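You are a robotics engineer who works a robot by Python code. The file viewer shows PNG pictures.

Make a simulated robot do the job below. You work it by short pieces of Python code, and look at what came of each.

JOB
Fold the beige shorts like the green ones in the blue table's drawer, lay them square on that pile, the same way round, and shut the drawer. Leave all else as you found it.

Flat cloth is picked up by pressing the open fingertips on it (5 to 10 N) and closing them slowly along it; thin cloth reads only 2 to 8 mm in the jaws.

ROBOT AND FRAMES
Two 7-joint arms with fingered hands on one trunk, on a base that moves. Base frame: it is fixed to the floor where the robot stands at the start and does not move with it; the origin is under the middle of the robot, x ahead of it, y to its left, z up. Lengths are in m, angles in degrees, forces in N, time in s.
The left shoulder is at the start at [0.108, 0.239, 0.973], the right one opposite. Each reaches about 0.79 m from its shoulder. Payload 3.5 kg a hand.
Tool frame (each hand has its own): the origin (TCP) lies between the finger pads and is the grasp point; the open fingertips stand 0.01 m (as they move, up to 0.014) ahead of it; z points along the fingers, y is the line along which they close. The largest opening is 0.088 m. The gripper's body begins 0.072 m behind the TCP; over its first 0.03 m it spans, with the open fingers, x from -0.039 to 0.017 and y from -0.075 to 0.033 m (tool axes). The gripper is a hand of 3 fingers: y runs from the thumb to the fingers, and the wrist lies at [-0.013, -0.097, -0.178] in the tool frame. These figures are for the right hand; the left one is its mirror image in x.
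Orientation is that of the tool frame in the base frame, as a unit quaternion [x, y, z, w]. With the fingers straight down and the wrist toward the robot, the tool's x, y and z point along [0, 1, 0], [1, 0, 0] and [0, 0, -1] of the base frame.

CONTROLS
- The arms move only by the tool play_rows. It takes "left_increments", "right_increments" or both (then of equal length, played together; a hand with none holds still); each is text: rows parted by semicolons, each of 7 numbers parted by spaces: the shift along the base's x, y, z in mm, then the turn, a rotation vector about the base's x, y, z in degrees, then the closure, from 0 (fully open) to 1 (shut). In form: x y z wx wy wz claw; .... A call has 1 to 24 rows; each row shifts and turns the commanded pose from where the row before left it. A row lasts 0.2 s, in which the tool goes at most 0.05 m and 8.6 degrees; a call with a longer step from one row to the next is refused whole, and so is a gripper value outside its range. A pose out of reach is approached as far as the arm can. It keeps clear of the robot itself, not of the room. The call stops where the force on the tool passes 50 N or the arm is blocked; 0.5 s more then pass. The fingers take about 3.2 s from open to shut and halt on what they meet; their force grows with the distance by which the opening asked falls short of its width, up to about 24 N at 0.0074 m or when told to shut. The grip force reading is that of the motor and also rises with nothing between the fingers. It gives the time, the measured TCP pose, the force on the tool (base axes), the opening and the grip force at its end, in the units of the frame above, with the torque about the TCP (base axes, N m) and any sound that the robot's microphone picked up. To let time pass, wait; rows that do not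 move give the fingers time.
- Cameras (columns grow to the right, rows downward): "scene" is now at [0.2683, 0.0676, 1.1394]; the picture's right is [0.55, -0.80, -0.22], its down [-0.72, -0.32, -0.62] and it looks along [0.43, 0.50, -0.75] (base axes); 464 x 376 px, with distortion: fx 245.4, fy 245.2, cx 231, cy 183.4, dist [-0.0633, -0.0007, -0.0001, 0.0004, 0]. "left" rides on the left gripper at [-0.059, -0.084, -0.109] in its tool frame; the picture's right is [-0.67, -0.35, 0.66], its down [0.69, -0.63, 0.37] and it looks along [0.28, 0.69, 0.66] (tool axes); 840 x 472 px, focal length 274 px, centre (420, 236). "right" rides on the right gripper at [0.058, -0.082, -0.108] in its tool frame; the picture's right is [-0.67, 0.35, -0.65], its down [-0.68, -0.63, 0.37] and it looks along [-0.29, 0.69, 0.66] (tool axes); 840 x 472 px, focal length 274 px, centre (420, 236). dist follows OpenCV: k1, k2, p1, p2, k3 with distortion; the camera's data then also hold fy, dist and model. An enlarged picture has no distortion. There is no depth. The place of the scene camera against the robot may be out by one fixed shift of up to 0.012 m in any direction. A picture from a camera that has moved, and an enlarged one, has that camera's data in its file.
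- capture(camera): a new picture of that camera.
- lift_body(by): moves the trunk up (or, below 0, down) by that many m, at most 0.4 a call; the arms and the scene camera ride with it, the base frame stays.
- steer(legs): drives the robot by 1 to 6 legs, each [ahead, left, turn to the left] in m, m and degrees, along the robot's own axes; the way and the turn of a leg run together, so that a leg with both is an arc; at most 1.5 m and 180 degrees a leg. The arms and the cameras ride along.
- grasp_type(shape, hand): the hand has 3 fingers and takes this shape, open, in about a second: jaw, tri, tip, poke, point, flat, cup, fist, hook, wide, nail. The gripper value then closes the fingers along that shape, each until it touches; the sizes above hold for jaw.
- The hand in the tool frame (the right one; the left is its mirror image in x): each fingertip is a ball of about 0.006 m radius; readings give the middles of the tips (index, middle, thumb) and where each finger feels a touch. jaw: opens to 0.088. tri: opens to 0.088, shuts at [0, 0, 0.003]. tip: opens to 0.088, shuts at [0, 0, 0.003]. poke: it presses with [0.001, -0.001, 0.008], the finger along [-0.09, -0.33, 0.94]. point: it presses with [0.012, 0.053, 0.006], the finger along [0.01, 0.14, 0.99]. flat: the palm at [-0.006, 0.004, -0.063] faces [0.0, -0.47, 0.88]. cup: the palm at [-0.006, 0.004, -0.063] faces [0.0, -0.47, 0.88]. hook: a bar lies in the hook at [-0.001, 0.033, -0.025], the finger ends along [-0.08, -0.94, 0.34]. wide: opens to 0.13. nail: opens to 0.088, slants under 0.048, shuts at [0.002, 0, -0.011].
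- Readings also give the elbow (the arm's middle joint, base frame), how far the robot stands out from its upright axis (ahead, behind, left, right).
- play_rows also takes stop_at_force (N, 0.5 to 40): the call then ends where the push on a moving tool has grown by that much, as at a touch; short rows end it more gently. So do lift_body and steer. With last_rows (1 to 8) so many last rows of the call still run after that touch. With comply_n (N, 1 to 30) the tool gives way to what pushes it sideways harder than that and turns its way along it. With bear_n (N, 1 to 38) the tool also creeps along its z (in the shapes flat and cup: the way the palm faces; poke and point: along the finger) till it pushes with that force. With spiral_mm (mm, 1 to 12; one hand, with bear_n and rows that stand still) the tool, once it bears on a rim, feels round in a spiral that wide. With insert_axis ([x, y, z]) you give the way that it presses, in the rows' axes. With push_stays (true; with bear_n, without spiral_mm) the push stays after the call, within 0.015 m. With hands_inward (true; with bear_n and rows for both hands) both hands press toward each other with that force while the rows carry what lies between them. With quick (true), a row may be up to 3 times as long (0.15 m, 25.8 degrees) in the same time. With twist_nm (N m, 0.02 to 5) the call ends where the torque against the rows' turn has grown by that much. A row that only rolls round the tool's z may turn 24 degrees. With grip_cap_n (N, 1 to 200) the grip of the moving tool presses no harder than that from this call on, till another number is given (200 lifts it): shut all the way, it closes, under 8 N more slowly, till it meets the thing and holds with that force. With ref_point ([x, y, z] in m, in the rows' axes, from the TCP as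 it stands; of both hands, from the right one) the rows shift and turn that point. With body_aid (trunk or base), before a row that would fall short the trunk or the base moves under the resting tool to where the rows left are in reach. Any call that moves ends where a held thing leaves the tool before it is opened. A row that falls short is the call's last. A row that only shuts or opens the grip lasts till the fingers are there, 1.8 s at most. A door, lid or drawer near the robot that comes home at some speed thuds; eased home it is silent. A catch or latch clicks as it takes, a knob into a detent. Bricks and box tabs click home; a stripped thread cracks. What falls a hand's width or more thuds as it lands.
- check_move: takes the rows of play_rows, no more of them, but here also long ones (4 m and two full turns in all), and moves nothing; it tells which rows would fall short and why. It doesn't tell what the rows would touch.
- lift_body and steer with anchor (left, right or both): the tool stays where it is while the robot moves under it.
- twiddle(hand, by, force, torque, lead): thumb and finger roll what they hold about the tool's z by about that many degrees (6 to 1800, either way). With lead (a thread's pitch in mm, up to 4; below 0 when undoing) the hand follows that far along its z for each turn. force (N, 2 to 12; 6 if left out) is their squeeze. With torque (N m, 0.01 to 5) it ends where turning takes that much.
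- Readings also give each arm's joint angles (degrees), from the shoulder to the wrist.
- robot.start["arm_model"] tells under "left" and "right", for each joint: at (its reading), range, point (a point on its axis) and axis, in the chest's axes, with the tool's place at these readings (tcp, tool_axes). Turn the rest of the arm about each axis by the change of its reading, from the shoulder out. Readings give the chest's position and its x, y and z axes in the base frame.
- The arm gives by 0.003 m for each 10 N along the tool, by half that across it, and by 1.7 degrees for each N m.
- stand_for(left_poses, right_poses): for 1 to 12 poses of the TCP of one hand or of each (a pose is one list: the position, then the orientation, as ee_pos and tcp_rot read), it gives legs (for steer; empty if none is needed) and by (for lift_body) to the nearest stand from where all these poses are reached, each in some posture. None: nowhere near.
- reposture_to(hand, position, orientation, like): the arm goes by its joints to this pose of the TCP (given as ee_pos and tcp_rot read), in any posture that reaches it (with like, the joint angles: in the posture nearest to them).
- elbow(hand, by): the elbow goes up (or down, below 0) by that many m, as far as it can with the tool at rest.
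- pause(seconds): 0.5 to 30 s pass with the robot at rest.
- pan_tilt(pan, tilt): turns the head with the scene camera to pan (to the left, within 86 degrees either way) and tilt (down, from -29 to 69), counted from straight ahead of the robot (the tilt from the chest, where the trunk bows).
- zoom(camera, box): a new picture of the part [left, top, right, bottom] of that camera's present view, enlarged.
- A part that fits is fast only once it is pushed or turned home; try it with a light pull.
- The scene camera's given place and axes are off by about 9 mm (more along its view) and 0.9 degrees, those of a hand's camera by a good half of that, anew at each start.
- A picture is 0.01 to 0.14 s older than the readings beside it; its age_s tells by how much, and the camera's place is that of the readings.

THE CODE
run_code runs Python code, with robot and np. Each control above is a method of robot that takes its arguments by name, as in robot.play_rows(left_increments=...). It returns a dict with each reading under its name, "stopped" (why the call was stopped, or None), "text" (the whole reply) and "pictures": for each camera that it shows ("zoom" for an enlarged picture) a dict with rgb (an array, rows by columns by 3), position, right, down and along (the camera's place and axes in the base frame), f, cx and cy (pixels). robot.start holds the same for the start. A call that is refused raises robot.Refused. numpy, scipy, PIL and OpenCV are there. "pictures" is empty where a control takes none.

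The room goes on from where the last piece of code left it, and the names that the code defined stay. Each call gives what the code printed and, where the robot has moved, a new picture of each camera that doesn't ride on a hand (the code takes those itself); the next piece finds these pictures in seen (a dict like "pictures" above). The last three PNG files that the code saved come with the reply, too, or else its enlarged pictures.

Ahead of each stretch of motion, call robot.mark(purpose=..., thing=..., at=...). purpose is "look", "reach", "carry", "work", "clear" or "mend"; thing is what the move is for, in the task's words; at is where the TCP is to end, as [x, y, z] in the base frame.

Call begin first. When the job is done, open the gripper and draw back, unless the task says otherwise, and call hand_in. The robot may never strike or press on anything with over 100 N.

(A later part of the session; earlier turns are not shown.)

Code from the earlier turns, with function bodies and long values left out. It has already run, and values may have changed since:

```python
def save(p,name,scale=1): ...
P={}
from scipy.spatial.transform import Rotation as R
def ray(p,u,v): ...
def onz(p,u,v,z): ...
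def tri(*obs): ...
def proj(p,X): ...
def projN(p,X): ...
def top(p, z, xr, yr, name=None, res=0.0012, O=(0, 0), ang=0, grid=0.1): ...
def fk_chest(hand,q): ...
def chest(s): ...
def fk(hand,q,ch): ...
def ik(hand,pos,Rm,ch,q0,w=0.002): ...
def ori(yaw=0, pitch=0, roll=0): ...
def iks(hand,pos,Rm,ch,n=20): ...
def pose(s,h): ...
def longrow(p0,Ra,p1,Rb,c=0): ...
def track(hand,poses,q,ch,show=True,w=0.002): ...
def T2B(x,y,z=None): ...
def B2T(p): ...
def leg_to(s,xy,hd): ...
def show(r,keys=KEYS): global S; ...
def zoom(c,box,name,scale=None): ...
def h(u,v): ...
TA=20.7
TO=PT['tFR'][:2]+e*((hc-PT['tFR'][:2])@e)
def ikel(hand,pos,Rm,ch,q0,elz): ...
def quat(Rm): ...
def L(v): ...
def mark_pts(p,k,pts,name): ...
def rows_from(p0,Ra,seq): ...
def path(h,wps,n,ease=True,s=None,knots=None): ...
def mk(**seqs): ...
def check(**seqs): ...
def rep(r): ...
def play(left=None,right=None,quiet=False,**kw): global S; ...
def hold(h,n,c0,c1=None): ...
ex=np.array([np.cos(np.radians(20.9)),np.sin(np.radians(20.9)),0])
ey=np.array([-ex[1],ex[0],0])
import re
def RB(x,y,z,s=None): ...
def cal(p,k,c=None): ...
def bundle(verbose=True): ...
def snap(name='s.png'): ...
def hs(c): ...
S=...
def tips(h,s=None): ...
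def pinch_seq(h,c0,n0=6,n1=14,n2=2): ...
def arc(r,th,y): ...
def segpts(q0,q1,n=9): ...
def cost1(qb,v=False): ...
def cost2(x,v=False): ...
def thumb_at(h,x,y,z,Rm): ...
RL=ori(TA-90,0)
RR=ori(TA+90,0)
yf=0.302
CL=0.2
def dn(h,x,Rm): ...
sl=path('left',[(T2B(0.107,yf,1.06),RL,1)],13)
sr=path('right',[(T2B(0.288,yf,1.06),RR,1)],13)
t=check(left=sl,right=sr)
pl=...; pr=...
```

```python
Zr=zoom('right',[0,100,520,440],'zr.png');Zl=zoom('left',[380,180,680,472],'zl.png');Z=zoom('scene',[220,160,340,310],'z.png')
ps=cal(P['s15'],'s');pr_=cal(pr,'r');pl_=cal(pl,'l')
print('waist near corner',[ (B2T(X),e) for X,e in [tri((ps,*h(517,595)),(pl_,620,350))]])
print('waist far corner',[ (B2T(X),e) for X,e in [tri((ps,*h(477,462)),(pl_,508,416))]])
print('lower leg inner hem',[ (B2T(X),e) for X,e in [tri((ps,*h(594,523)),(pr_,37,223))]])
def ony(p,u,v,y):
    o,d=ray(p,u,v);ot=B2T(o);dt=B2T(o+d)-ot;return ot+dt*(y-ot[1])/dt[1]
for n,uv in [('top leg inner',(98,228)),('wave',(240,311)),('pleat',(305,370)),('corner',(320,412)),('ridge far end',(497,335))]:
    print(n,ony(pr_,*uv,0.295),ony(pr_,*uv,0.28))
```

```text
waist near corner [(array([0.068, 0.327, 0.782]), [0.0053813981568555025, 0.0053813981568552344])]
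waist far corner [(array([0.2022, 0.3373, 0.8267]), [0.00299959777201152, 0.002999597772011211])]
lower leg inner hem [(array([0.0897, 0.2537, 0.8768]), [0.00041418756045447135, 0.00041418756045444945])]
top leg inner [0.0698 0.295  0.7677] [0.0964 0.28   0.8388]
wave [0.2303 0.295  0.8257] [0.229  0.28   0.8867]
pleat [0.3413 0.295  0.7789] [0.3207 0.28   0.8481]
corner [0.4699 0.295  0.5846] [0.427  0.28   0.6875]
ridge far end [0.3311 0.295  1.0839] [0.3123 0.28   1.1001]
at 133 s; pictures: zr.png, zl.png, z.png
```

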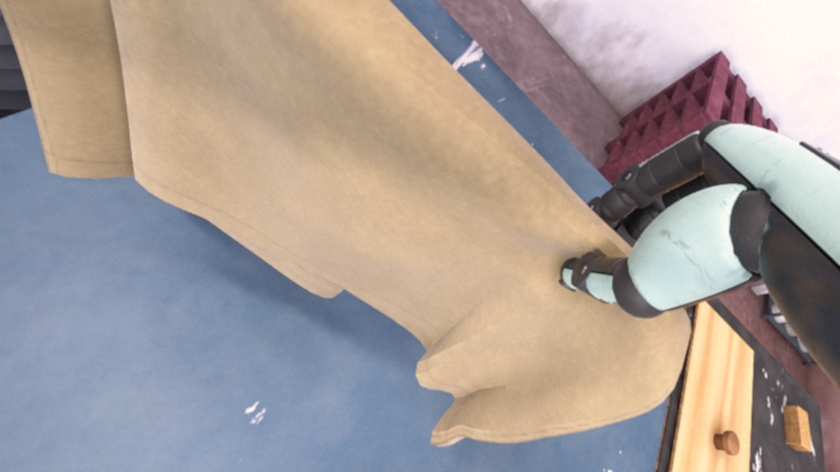

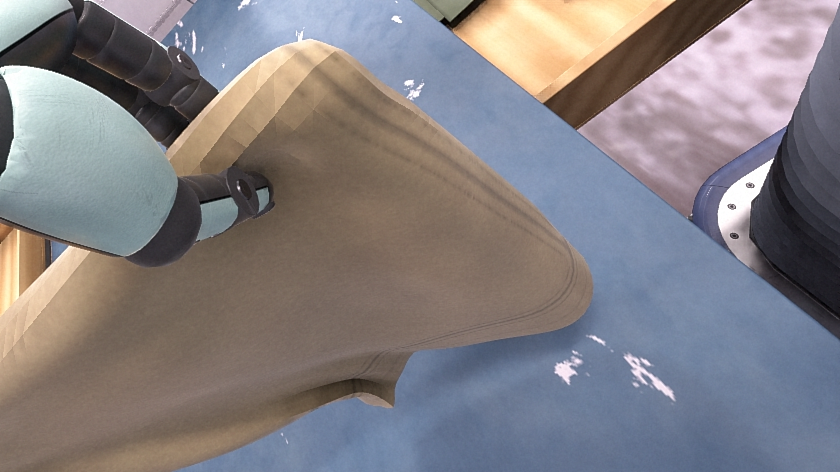

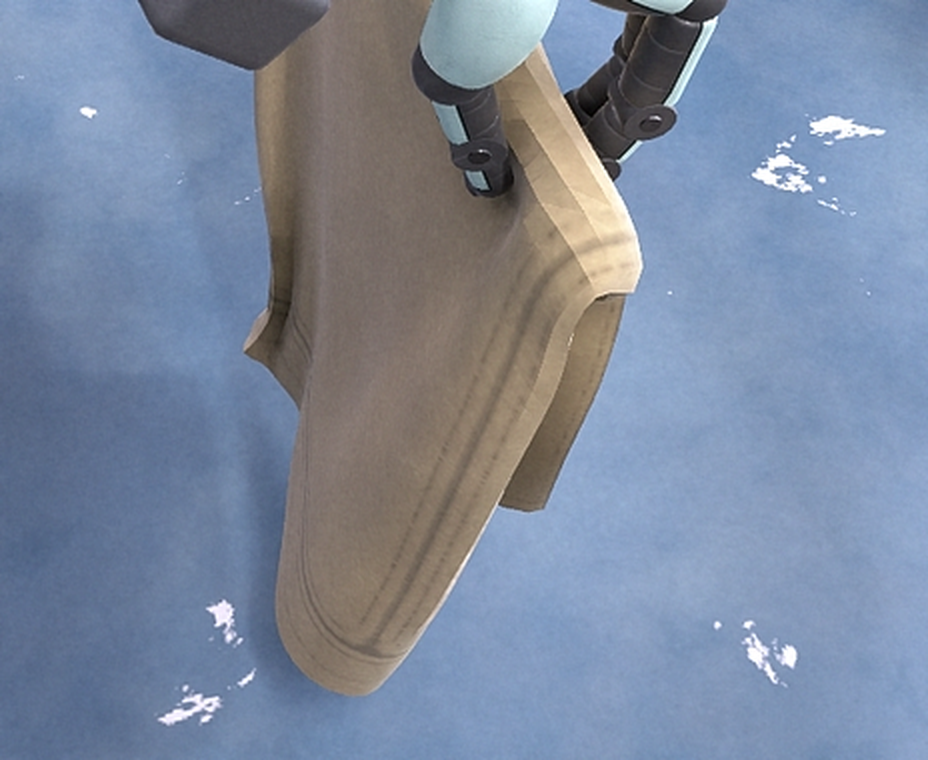

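```python
robot.mark(purpose="carry",thing="folded beige shorts",at=L(T2B(-0.087,-0.14,0.69)))
r=robot.steer(legs=[leg_to(S,T2B(-0.665,0.443),TA)]);rep(r)
r=robot.lift_body(by=-0.08);rep(r);print(r['chest position'],r['chest axes'],r['stands out'])
P['s16']=snap();pr=hs('right');pl=hs('left')
```

```text
stopped : None
t : 135.8
left_force : [0.2, -0.7, -2.0]
left_gripper_width : 0.0062
left_grasp_force : 24.6
left_joint angles : [92.8, 18.5, -43.8, 98.3, 113.7, -99.3, 34.7]
right_force : [1.4, 0.3, -1.7]
right_gripper_width : 0.0048
right_grasp_force : 24.1
right_joint angles : [99.9, 58.5, -68.4, 74.9, 153.8, -91.7, -24.5]
left T [-0.2772  0.3019  1.0603] elbow [-0.2752  0.6515  1.101 ]
right T [-0.0962  0.3025  1.0604] elbow [-0.3214  0.0511  1.186 ]
robot [-0.6675  0.439 ] 21.0 trunk [-0.194, 0.261]
stopped : None
t : 137.4
left_force : [1.2, 0.1, -1.7]
left_gripper_width : 0.0062
left_grasp_force : 23.5
left_joint angles : [113.1, 30.1, -57.7, 105.1, 117.8, -80.4, 35.2]
right_force : [0.6, -0.3, -1.5]
right_gripper_width : 0.0048
right_grasp_force : 24.2
right_joint angles : [95.0, 60.4, -45.6, 85.9, 146.6, -102.9, -7.2]
left T [-0.2774  0.3018  0.9815] elbow [-0.2404  0.6758  1.085 ]
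right T [-0.0965  0.3031  0.9817] elbow [-0.2879  0.0352  1.049 ]
robot [-0.6674  0.439 ] 21.0 trunk [-0.114, 0.341]
[-0.2406, 0.6788, 1.0247] [[0.8899, 0.3395, -0.3048], [-0.3561, 0.9344, 0.001], [0.2852, 0.1077, 0.9524]] [0.63, 0.24, 0.31, 0.48]
at 138 s; pictures: scene, s.png, r.png, l.png
```

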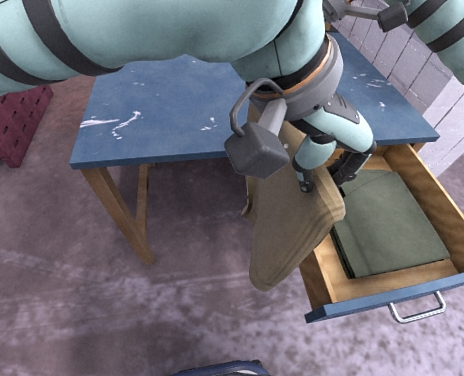

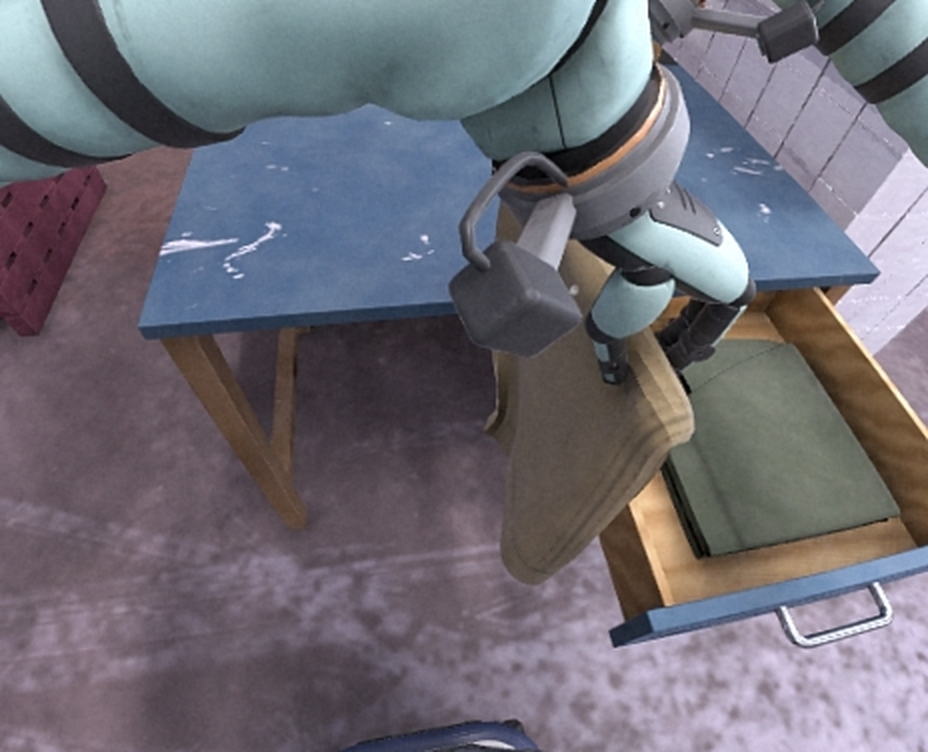

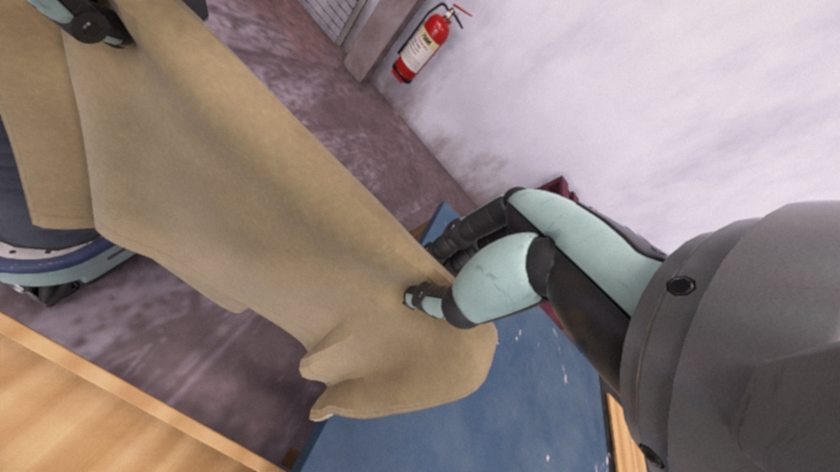

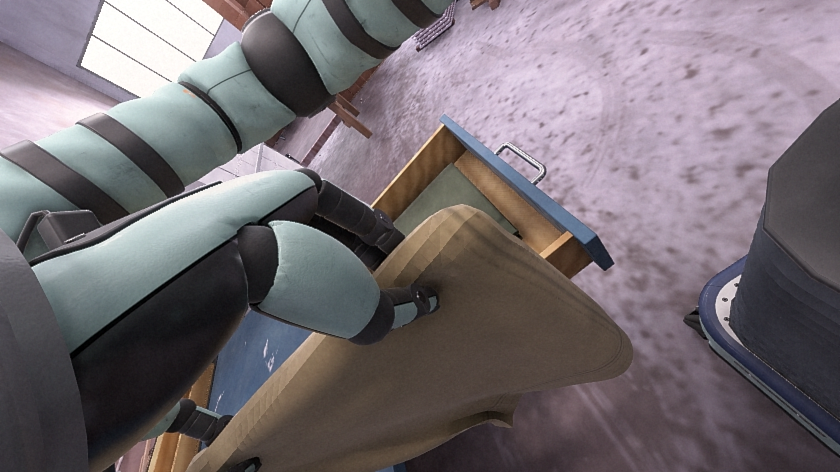

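```python
def rframe(p,xyh,lift):
    Rz=R.from_euler('z',-xyh[2],degrees=True).as_matrix();q=dict(p)
    q['position']=Rz@(p['position']-np.array([xyh[0],xyh[1],lift]))
    for k in('right','down','along'): q[k]=Rz@p[k]
    return q
A=rframe(cal(P['s3'],'s'),(0.0009,-0.002,0.1),0);B=rframe(cal(P['s6'],'s'),(-0.1524,0.6176,19.2),0.12);C=rframe(cal(pl,'l'),S['robot x, y, heading'],0.04)
for a,b in [((622,383),(428,505)),((670,410),(480,515)),((705,477),(520,545))]:
    print(tri((A,*h(*a)),(B,*h(*b))))
for uv in [(768,160),(810,125),(770,195),(790,265),(840,300)]:
    print(uv,[ (np.round(X,3),round(e[0],3)) for X,e in [tri((A,*h(*a)),(C,*uv)) for a in [(622,383),(670,410),(415,350),(360,358)]]])
ch=chest(S);print(B2T(ch[0]))
def rollR(Rm,a): return R.from_rotvec(ex*np.radians(a)).as_matrix()@Rm
print(rollR(RL,20)[:,2]@ey)
Y0=0.06;dy=0.439-Y0
LAY=[(0.16,0.925,0),(0.14,0.86,3),(0.05,0.83,10),(-0.03,0.80,15),(-0.10,0.745,18),(-0.14,0.69,18)]
print('left');_=track('left',[(T2B(-0.272,y+dy,z),rollR(RL,a)) for y,z,a in LAY],np.array(S['left_joint angles']),ch)
print('right');_=track('right',[(T2B(-0.091,y+dy,z),rollR(RR,a)) for y,z,a in LAY],np.array(S['right_joint angles']),ch)
t=check(left=[(T2B(-0.272,y+dy,z),rollR(RL,a),1) for y,z,a in LAY],right=[(T2B(-0.091,y+dy,z),rollR(RR,a),1) for y,z,a in LAY])
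```

```text
(array([ 0.245 , -0.2303,  0.1187]), [0.006832419456461235, 0.006832419456461259])
(array([ 0.1825, -0.2429,  0.3613]), [0.032254900100854016, 0.03225490010085395])
(array([ 0.1243, -0.2014,  0.5964]), [0.030642094637155264, 0.03064209463715525])
(768, 160) [(array([ 0.228, -0.079,  0.848]), 0.035), (array([ 0.213, -0.104,  0.816]), 0.021), (array([ 0.262, -0.018,  0.997]), 0.07), (array([ 0.268, -0.014,  1.03 ]), 0.073)]
(810, 125) [(array([ 0.227, -0.072,  0.877]), 0.035), (array([ 0.214, -0.092,  0.853]), 0.023), (array([ 0.257, -0.019,  0.991]), 0.068), (array([ 0.262, -0.015,  1.019]), 0.072)]
(770, 195) [(array([ 0.225, -0.083,  0.807]), 0.028), (array([ 0.212, -0.107,  0.78 ]), 0.012), (array([ 0.262, -0.016,  0.987]), 0.07), (array([ 0.268, -0.013,  1.028]), 0.074)]
(790, 265) [(array([ 0.226, -0.08 ,  0.733]), 0.007), (array([ 0.222, -0.094,  0.751]), 0.011), (array([ 0.258, -0.011,  0.942]), 0.068), (array([ 0.268, -0.01 ,  1.015]), 0.073)]
(840, 300) [(array([ 0.231, -0.063,  0.754]), 0.006), (array([ 0.23 , -0.073,  0.792]), 0.022), (array([ 0.248, -0.001,  0.876]), 0.063), (array([ 0.26 , -0.002,  0.97 ]), 0.072)]
[-0.5969  0.4383  1.0247]
0.3420201433256686
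left
[0.028 0.888 0.925] [ 82.  73. -42. 132. 132. -79.  10.] e 0.000 a 0.0 elbow [-0.1661  1.2022  1.0317]
[0.035 0.869 0.86 ] [ 78.  65. -49. 133. 117. -78.  14.] e 0.000 a 0.0 elbow [-0.1418  1.1905  0.9929]
[0.067 0.785 0.83 ] [ 89.  44. -62. 123. 107. -85.  31.] e 0.000 a 0.0 elbow [-0.0442  1.1162  0.9819]
[0.095 0.71  0.8  ] [ 94.  26. -69. 108. 103. -88.  36.] e 0.000 a 0.0 elbow [0.0069 1.0333 0.9748]
[0.12  0.645 0.745] [ 94.  10. -73.  89.  97. -86.  32.] e 0.000 a 0.0 elbow [0.0219 0.9545 0.9473]
[0.134 0.607 0.69 ] [ 90.   0. -76.  74.  91. -80.  24.] e 0.000 a 0.0 elbow [0.0142 0.9068 0.9177]
right
[0.197 0.952 0.925] [104.  26. -56.  67. 124. -86.  -3.] e 0.000 a 0.0 elbow [0.1796 0.5948 1.0306]
[0.204 0.933 0.86 ] [ 94.  29. -55.  74. 118. -79.  -8.] e 0.000 a 0.0 elbow [0.1863 0.5638 0.9807]
[0.236 0.849 0.83 ] [ 80.  41. -48.  85. 121. -76. -19.] e 0.000 a 0.0 elbow [0.1886 0.4722 0.9374]
[0.264 0.774 0.8  ] [ 68.  49. -40.  86. 129. -78. -32.] e 0.000 a 0.0 elbow [0.1706 0.4089 0.9095]
[0.289 0.709 0.745] [ 58.  51. -34.  80. 135. -82. -47.] e 0.000 a 0.0 elbow [0.1471 0.375  0.8825]
[0.303 0.671 0.69 ] [ 54.  49. -33.  70. 137. -85. -57.] e 0.000 a 0.0 elbow [0.135  0.3723 0.8638]
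every row is in reach
left fingertips at the last pose, as now bent (base frame): [[0.133, 0.599, 0.683], [0.147, 0.605, 0.683], [0.132, 0.615, 0.69]]
right fingertips at the last pose, as now bent (base frame): [[0.296, 0.679, 0.687], [0.31, 0.685, 0.688], [0.306, 0.666, 0.684]]
at 139 s; pictures: scene
```

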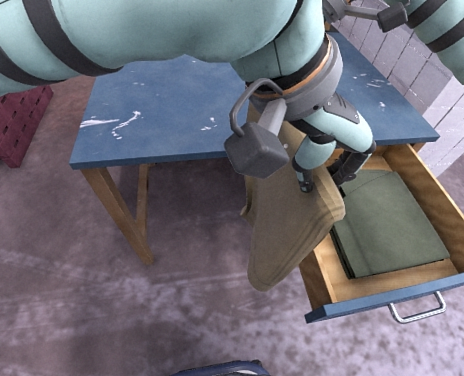

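```python
C=rframe(cal(pl,'l'),S['robot x, y, heading'],0.0);print(C['position'])
Zt=zoom('left',[660,80,840,440],'zt.png')
for uv in [(768,160),(810,125),(770,195),(790,265),(840,300),(752,235),(729,325),(790,385),(699,310),(770,400)]:
    print(uv,[tuple(np.round(onz(C,*uv,z)[:2],3).tolist()) for z in (0.25,0.5,0.68,0.8,0.9)])
H=S['robot x, y, heading'][2]
p0,Ra=pose(S,'left')
for z in [0.8,0.72,0.66,0.6]:
  for y in [0.0,0.08]:
    b=RB(0.40,y,z);d=RB(-0.02,0,0)-RB(0,0,0)
    rows=[longrow(p0,Ra,b,ori(H-90,25))]+["%.2f %.2f 0 0 0 0 0"%(d[0]*1000,d[1]*1000)]*17
    t=robot.check_move(left_increments=';'.join(rows))['text'].split('\n')[0]
    m=re.search(r'\(row (\d+): (.*?); short by ([\d.]+)',t)
    print(z,y,(round(0.40-0.02*(int(m[1])-1)+float(m[3]),3),m[2]) if m else t)
```

```text
[ 0.3346 -0.0556  1.0823]
(768, 160) [(-0.134, -0.314), (0.007, -0.236), (0.108, -0.18), (0.176, -0.143), (0.232, -0.112)]
(810, 125) [(-0.228, -0.32), (-0.059, -0.241), (0.063, -0.183), (0.144, -0.145), (0.211, -0.114)]
(770, 195) [(-0.069, -0.256), (0.052, -0.196), (0.14, -0.153), (0.198, -0.124), (0.246, -0.1)]
(790, 265) [(0.034, -0.14), (0.124, -0.114), (0.189, -0.096), (0.233, -0.084), (0.269, -0.074)]
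(840, 300) [(0.045, -0.063), (0.132, -0.061), (0.194, -0.059), (0.236, -0.058), (0.271, -0.057)]
(752, 235) [(0.018, -0.215), (0.113, -0.167), (0.181, -0.133), (0.227, -0.11), (0.265, -0.09)]
(729, 325) [(0.186, -0.11), (0.231, -0.094), (0.263, -0.082), (0.284, -0.074), (0.302, -0.068)]
(790, 385) [(0.205, -0.0), (0.244, -0.017), (0.272, -0.029), (0.291, -0.037), (0.306, -0.044)]
(699, 310) [(0.199, -0.156), (0.239, -0.126), (0.269, -0.104), (0.288, -0.09), (0.305, -0.078)]
(770, 400) [(0.245, 0.005), (0.272, -0.013), (0.291, -0.026), (0.304, -0.035), (0.315, -0.042)]
0.8 0.0 (0.308, 'joint 4 at its end (1 is at the shoulder)')
0.8 0.08 (0.318, 'joint 4 at its end (1 is at the shoulder)')
0.72 0.0 (0.237, 'joint 4 at its end (1 is at the shoulder)')
0.72 0.08 (0.257, 'joint 4 at its end (1 is at the shoulder)')
0.66 0.0 (0.179, "the arm would meet the robot's body")
0.66 0.08 (0.186, "the arm would meet the robot's body")
0.6 0.0 (0.23, "the arm would meet the robot's body")
0.6 0.08 (0.206, "the arm would meet the robot's body")
at 139 s; pictures: scene, zt.png
```

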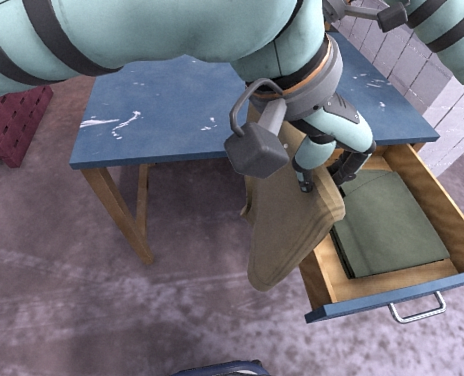

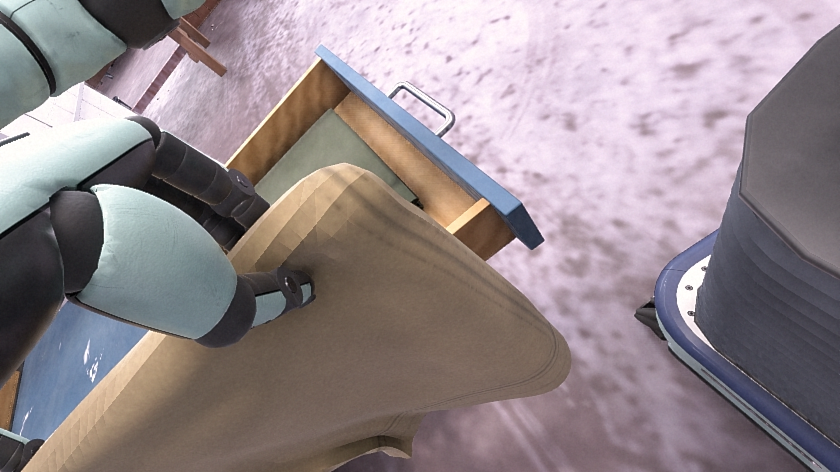

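```python
XB=-0.68;dxb=XB-B2T(S['robot x, y, heading'][:2])[0]
sl=path('left',[(T2B(-0.278-dxb,0.16+dy,0.925),RL,1)],13)
sr=path('right',[(T2B(-0.097-dxb,0.16+dy,0.925),RR,1)],13)
t=check(left=sl,right=sr)
if t.startswith('every'):
    r=play(left=sl,right=sr,quiet=True)
    r=robot.steer(legs=[leg_to(S,T2B(XB,Y0),TA+0.2)]);rep(r)
    P['s17']=snap();pr=hs('right');pl=hs('left')
```

```text
every row is in reach
left fingertips at the last pose, as now bent (base frame): [[0.033, 0.881, 0.92], [0.047, 0.886, 0.92], [0.032, 0.897, 0.922]]
right fingertips at the last pose, as now bent (base frame): [[0.197, 0.961, 0.92], [0.21, 0.968, 0.92], [0.207, 0.948, 0.921]]
stopped : None
t : 145.5
left_force : [-0.1, -1.0, -1.2]
left_gripper_width : 0.0062
left_grasp_force : 24.0
left_joint angles : [83.6, 72.5, -43.1, 130.8, 131.7, -78.9, 10.0]
right_force : [0.3, -0.4, -1.6]
right_gripper_width : 0.0048
right_grasp_force : 24.0
right_joint angles : [103.6, 25.1, -53.9, 66.0, 123.4, -88.3, -3.3]
left T [-0.2774  0.154   0.9238] elbow [-0.3517  0.5169  1.034 ]
right T [-0.096   0.1534  0.9229] elbow [-0.2485 -0.1689  1.029 ]
robot [-0.6811  0.0533] 20.9 trunk [-0.113, 0.341]
at 146 s; pictures: scene, s.png, r.png, l.png
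```

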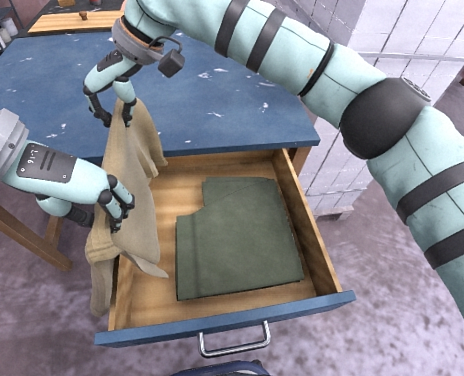

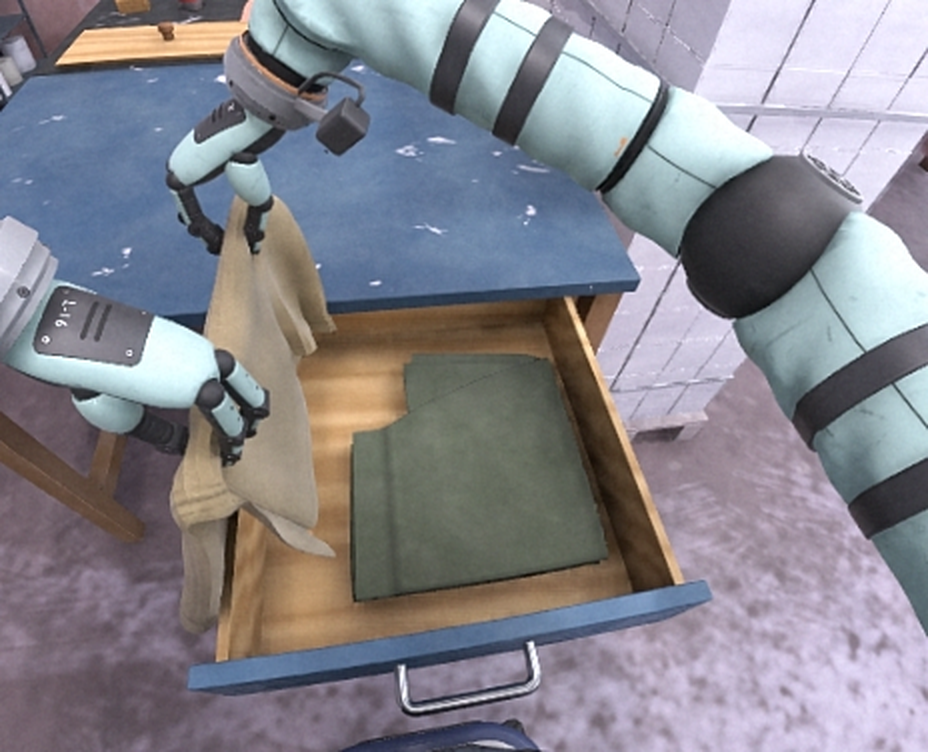

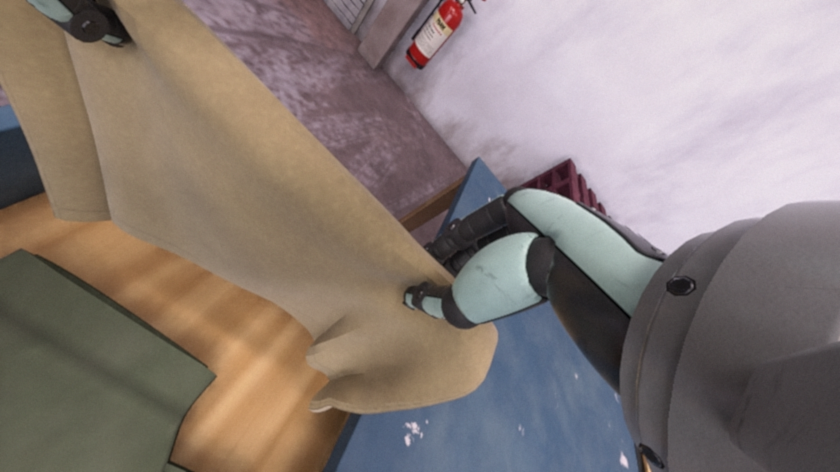

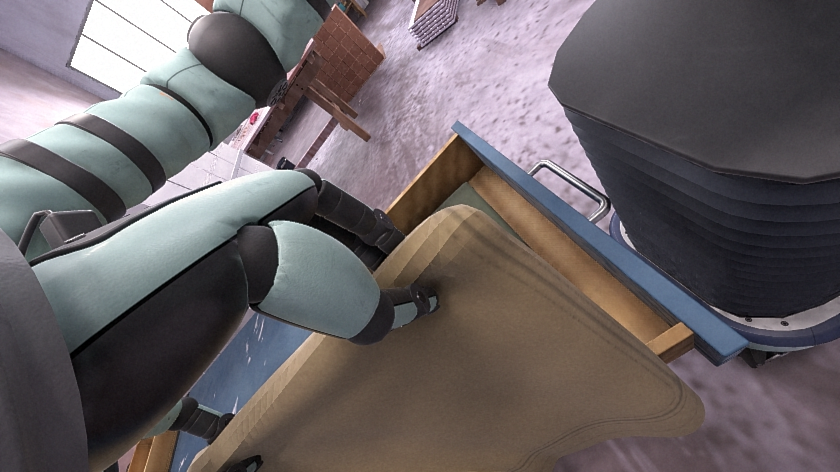

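```python
Z=zoom('scene',[80,130,230,320],'z.png')
ps=cal(P['s17'],'s');pr_=cal(pr,'r')
for n,a,b in [('inner leg near hem',(335,553),(57,217)),('outer leg near hem',(313,527),(111,219)),('pleat',(310,352),(308,357)),('far corner',(333,328),(312,408)),('green waist near',(357,600),(22,251)),('green waist far',(354,433),(215,377))]:
    X,e=tri((ps,*h(*a)),(pr_,*b));print(n,B2T(X),np.round(e,4))
a=top(ps,0.663,(-0.42,0.08),(-0.28,0.28),'t1.png',res=0.0007,O=TO,ang=TA,grid=0.05)
a=top(ps,0.722,(-0.45,0.08),(-0.28,0.28),'t2.png',res=0.0007,O=TO,ang=TA,grid=0.05)
```

```text
inner leg near hem [-0.294   0.1121  0.7391] [0.0046 0.0046]
outer leg near hem [-0.2717  0.1289  0.7502] [0.0042 0.0042]
pleat [-0.0845  0.1291  0.7643] [0.0016 0.0016]
far corner [-0.0568  0.1011  0.768 ] [0.0013 0.0013]
green waist near [-0.3186  0.0983  0.6536] [0.0008 0.0008]
green waist far [-0.1244  0.0942  0.6485] [0.0008 0.0008]
at 149 s; pictures: z.png, t1.png, t2.png
```

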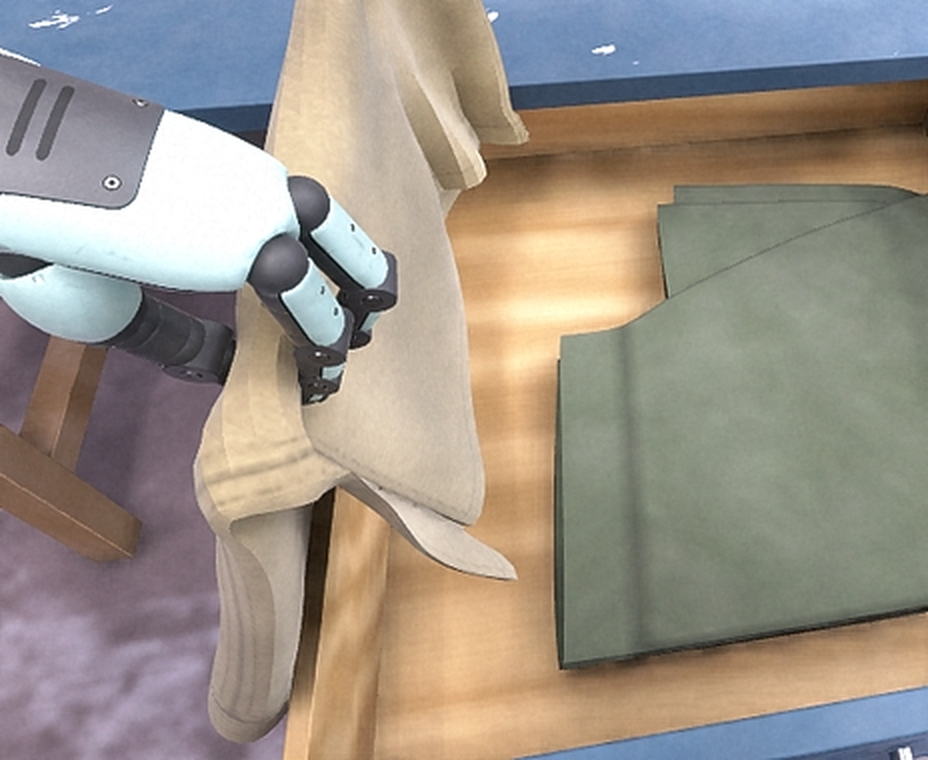

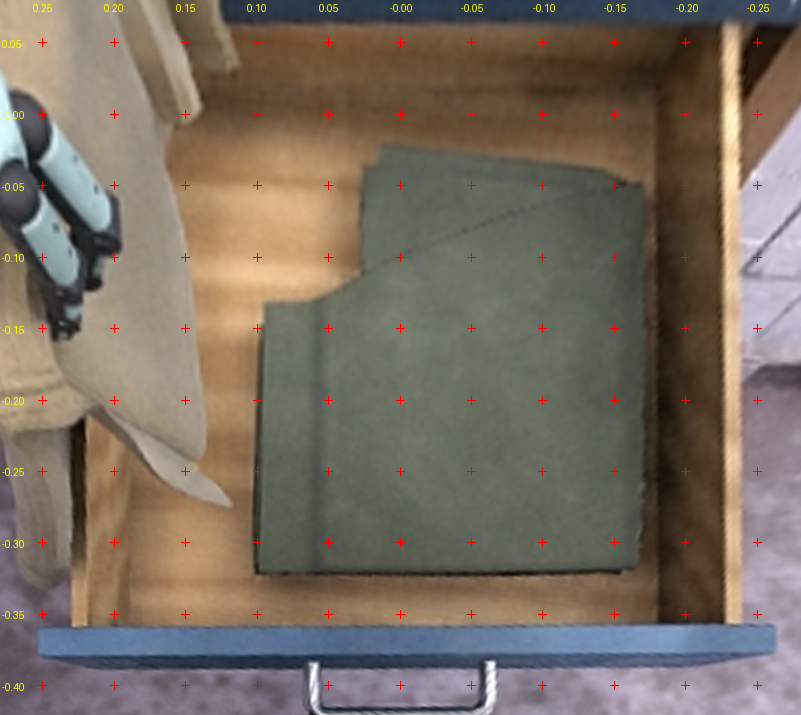

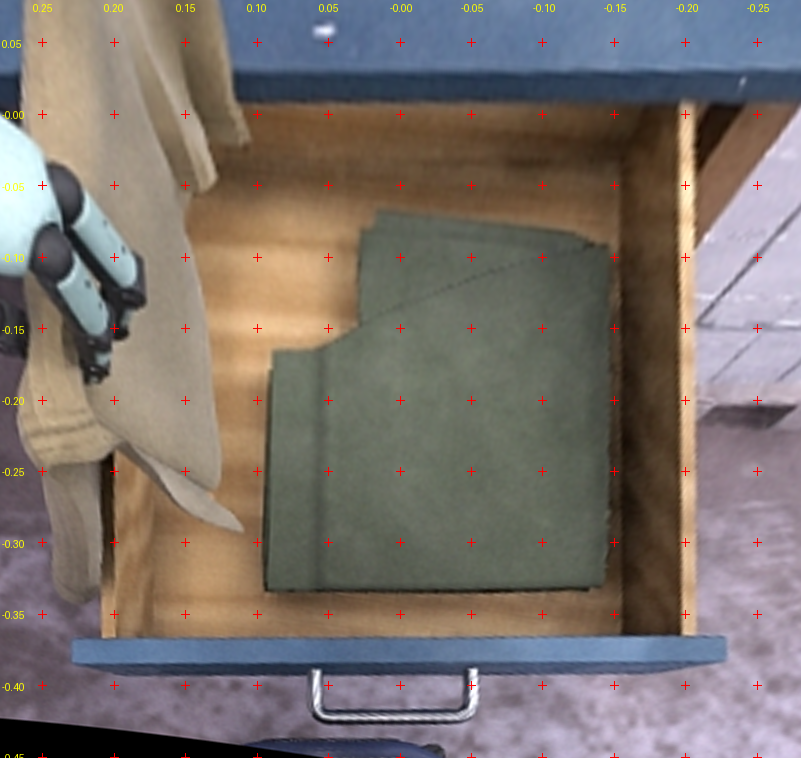

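```python
XL,XR=-0.275,-0.094
def lay(h,pts,n):
    x,Rm=(XL,RL) if h=='left' else (XR,RR)
    return path(h,[(T2B(x,y,z),rollR(Rm,a),1) for y,z,a in pts],n)
pts=[(0.150,0.848,10),(0.10,0.824,14),(0.025,0.803,16)]
sl,sr=lay('left',pts,18),lay('right',pts,18)
t=check(left=sl,right=sr)
if t.startswith('every'):
    r=play(left=sl,right=sr)
    P['s18']=snap();Z=zoom('scene',[80,140,320,340],'z.png');pr=hs('right')
```

```text
every row is in reach
left fingertips at the last pose, as now bent (base frame): [[0.204, 0.397, 0.797], [0.219, 0.403, 0.797], [0.204, 0.413, 0.804]]
right fingertips at the last pose, as now bent (base frame): [[0.367, 0.478, 0.802], [0.381, 0.484, 0.802], [0.377, 0.465, 0.799]]
stopped : None
t : 156.1
left_force : [0.3, 2.3, -2.7]
left_gripper_width : 0.0062
left_grasp_force : 24.0
left_joint angles : [93.2, 37.2, -68.5, 115.8, 106.0, -87.1, 32.5]
right_force : [1.5, 0.1, -0.5]
right_gripper_width : 0.0044
right_grasp_force : 24.1
right_joint angles : [71.4, 40.7, -40.8, 83.0, 122.6, -76.2, -28.0]
left joints allow a turn about the tool's z of : [80.0, -100.0]
right joints allow a turn about the tool's z of : [140.0, -90.0]
left T [-0.2749  0.0255  0.8028] elbow [-0.2593  0.3569  0.986 ]
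right T [-0.0948  0.026   0.8023] elbow [-0.302  -0.2994  0.903 ]
robot [-0.6811  0.0533] 20.9 trunk [-0.113, 0.341]
at 156 s; pictures: scene, s.png, z.png, r.png
```

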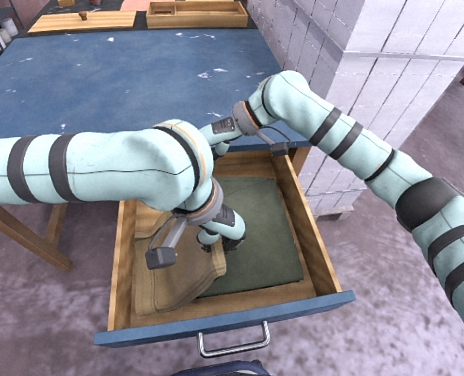

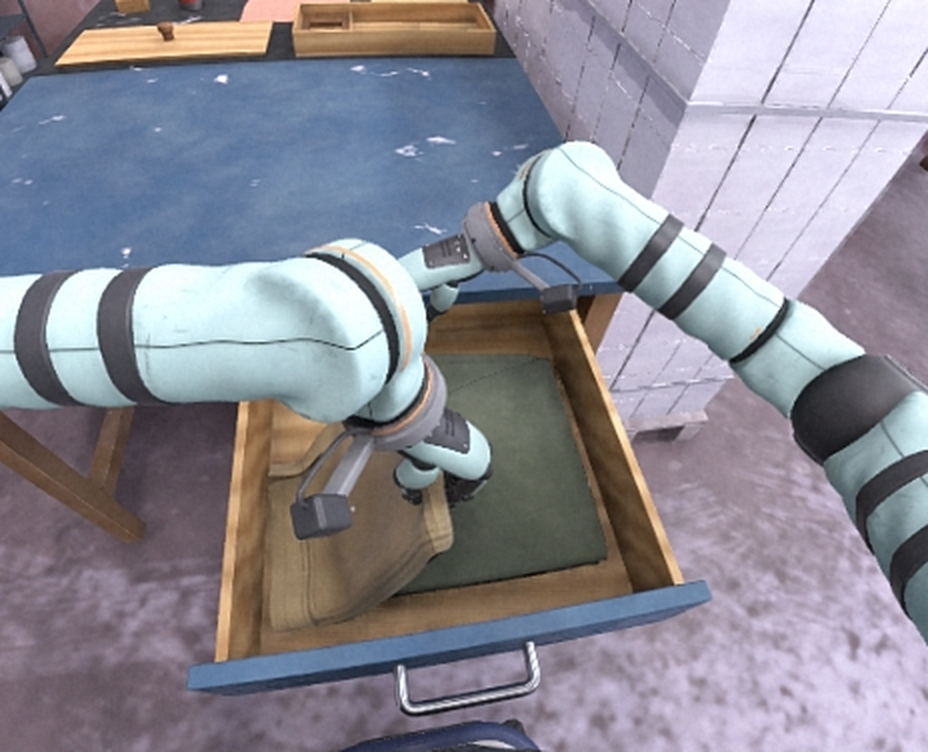

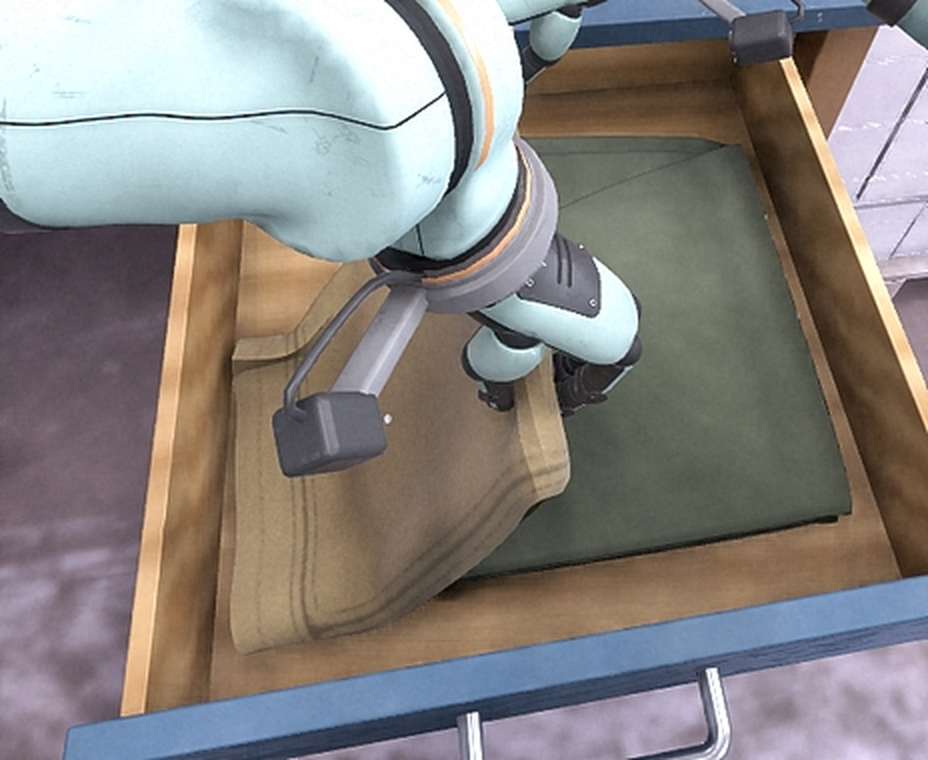

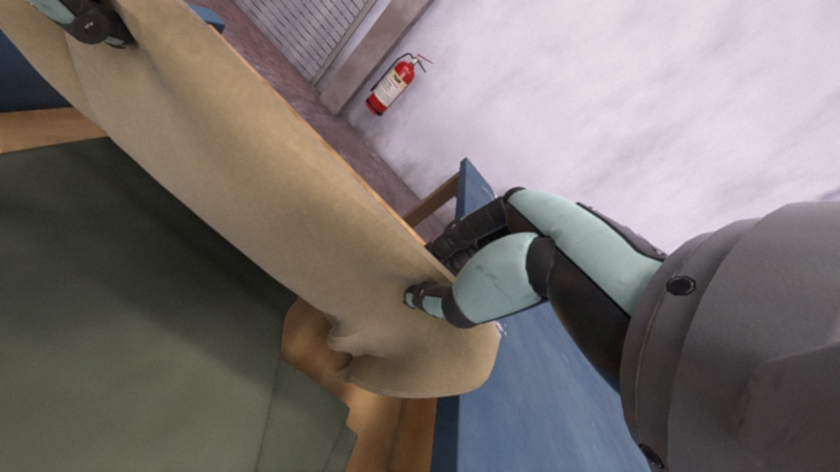

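```python
Zr=zoom('right',[230,260,480,440],'zr.png');pl=hs('left')
a=top(cal(Z,'s'),0.645,(-0.42,0.08),(-0.28,0.28),'t1.png',res=0.0007,O=TO,ang=TA,grid=0.05)
```

```text
at 156 s; pictures: zr.png, l.png, t1.png
```

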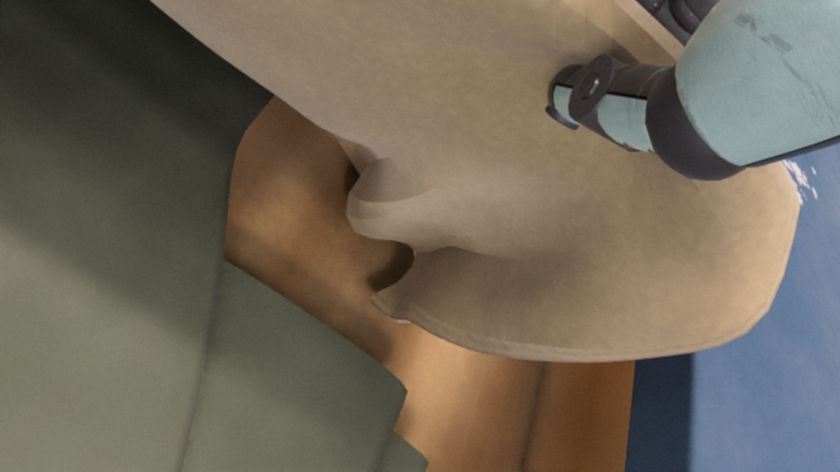

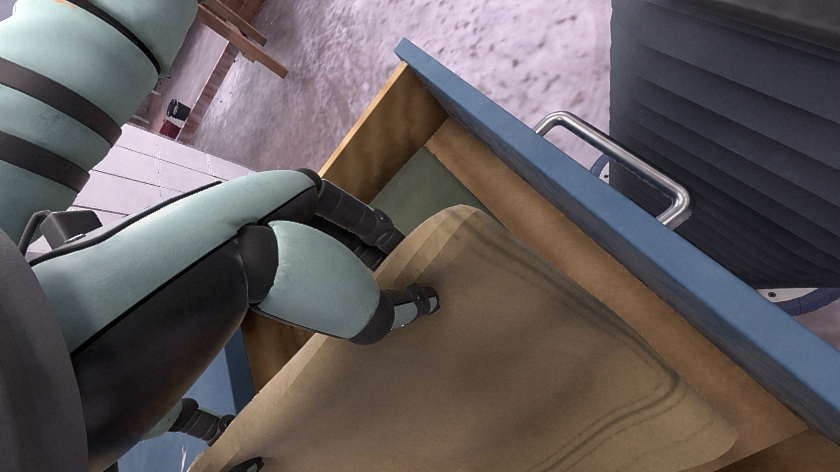

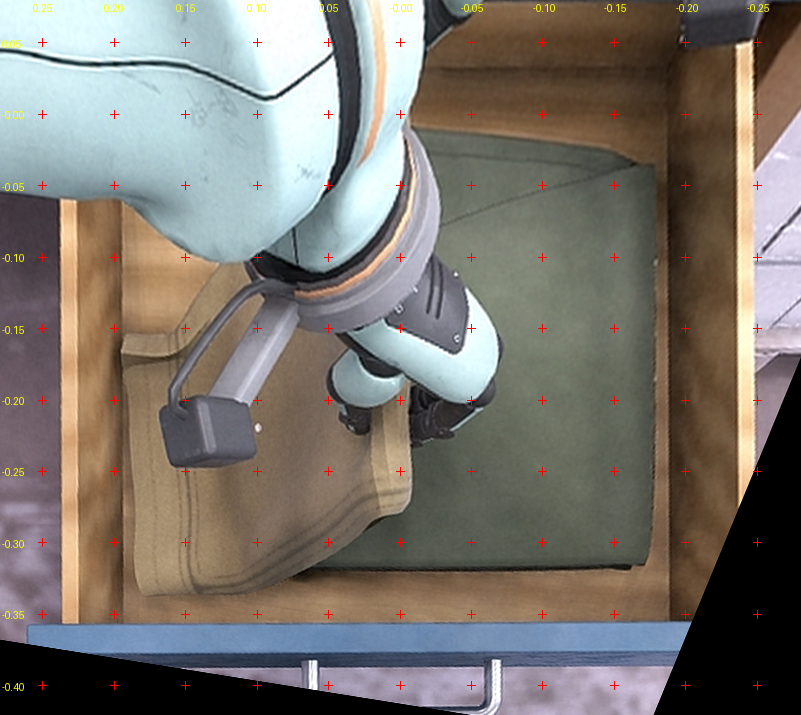

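```python
XL,XR=-0.266,-0.084
pts=[(-0.04,0.787,18),(-0.095,0.748,18)]
sl,sr=lay('left',pts,12),lay('right',pts,12)
t=check(left=sl,right=sr)
if t.startswith('every'):
    r=play(left=sl,right=sr)
    Z=zoom('scene',[80,140,320,340],'z.png');pr=hs('right');pl=hs('left')
```

```text
every row is in reach
left fingertips at the last pose, as now bent (base frame): [[0.255, 0.288, 0.742], [0.269, 0.293, 0.742], [0.255, 0.303, 0.749]]
right fingertips at the last pose, as now bent (base frame): [[0.42, 0.37, 0.747], [0.434, 0.375, 0.748], [0.43, 0.356, 0.744]]
stopped : None
t : 159.1
left_force : [1.5, 0.9, 0.1]
left_gripper_width : 0.0062
left_grasp_force : 24.1
left_joint angles : [94.5, 12.6, -73.1, 88.7, 98.3, -85.1, 29.3]
right_force : [0.5, 0.2, 0.9]
right_gripper_width : 0.0044
right_grasp_force : 24.0
right_joint angles : [60.3, 47.4, -32.7, 74.9, 133.9, -84.9, -45.7]
left joints allow a turn about the tool's z of : [60.0, -80.0]
right joints allow a turn about the tool's z of : [150.0, -190.0]
left T [-0.266  -0.0952  0.748 ] elbow [-0.2652  0.2308  0.954 ]
right T [-0.0837 -0.0956  0.7478] elbow [-0.3435 -0.3468  0.882 ]
robot [-0.6811  0.0533] 20.9 trunk [-0.113, 0.341]
at 159 s; pictures: scene, z.png, r.png, l.png
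```

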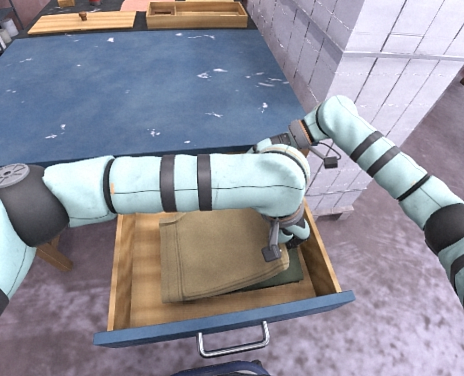

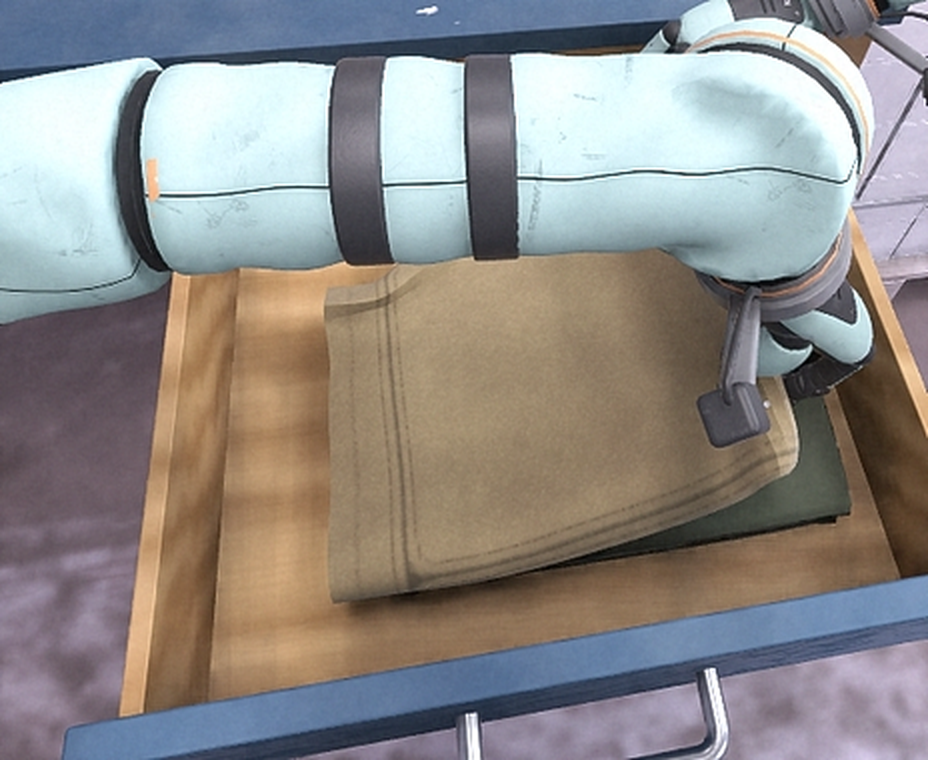

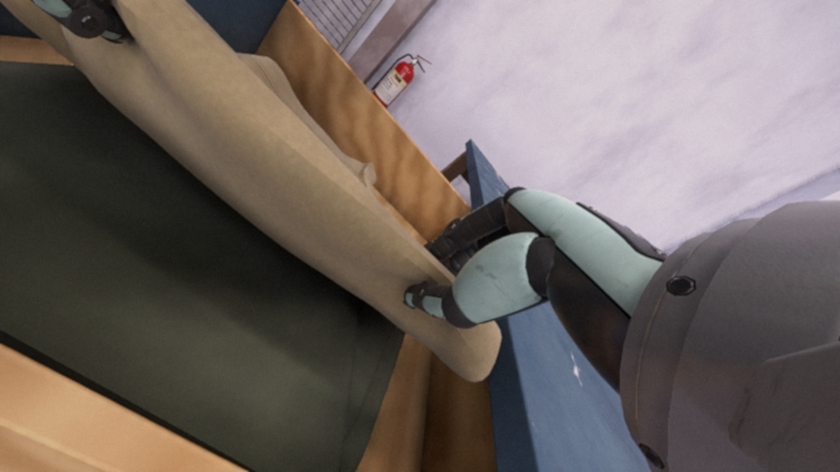

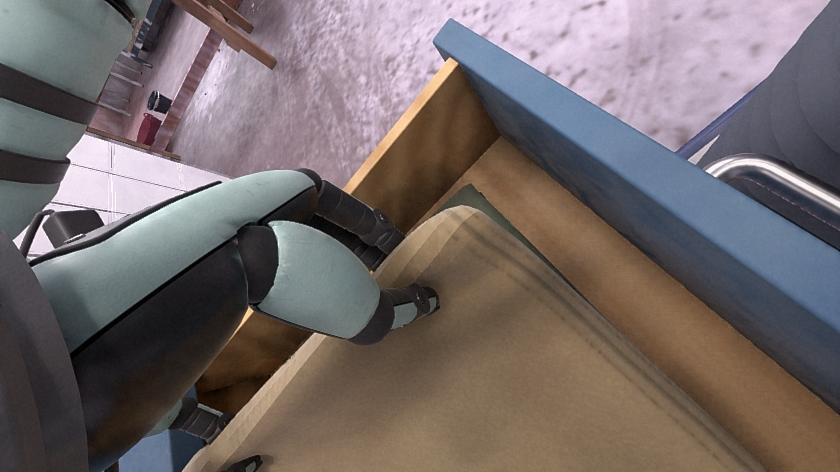

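```python
XL,XR=-0.263,-0.081
pts=[(-0.127,0.72,15),(-0.139,0.697,10),(-0.140,0.689,8)]
sl,sr=lay('left',pts,10),lay('right',pts,10)
t=check(left=sl,right=sr)
if t.startswith('every'):
    r=play(left=sl,right=sr,stop_at_force=8)
    Z=zoom('scene',[140,150,350,340],'z.png');pr=hs('right')
    a=top(cal(Z,'s'),0.672,(-0.42,0.08),(-0.28,0.28),'t1.png',res=0.0007,O=TO,ang=TA,grid=0.05)
```

```text
every row is in reach
left fingertips at the last pose, as now bent (base frame): [[0.274, 0.246, 0.685], [0.288, 0.252, 0.685], [0.273, 0.263, 0.689]]
right fingertips at the last pose, as now bent (base frame): [[0.438, 0.329, 0.687], [0.452, 0.334, 0.688], [0.448, 0.315, 0.687]]
stopped : None
t : 162.9
left_force : [2.1, 0.0, 1.4]
left_gripper_width : 0.0062
left_grasp_force : 23.5
left_joint angles : [85.0, 6.5, -72.8, 79.6, 84.8, -70.9, 17.8]
right_force : [-0.5, 0.1, 1.9]
right_gripper_width : 0.0044
right_grasp_force : 24.1
right_joint angles : [60.3, 47.7, -37.2, 68.3, 129.0, -86.3, -50.1]
left joints allow a turn about the tool's z of : [50.0, -90.0]
right joints allow a turn about the tool's z of : [160.0, -180.0]
left T [-0.2634 -0.14    0.6899] elbow [-0.288   0.2159  0.9   ]
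right T [-0.0814 -0.14    0.6902] elbow [-0.3444 -0.3464  0.882 ]
robot [-0.6811  0.0533] 20.9 trunk [-0.113, 0.341]
at 163 s; pictures: scene, z.png, r.png, t1.png
```

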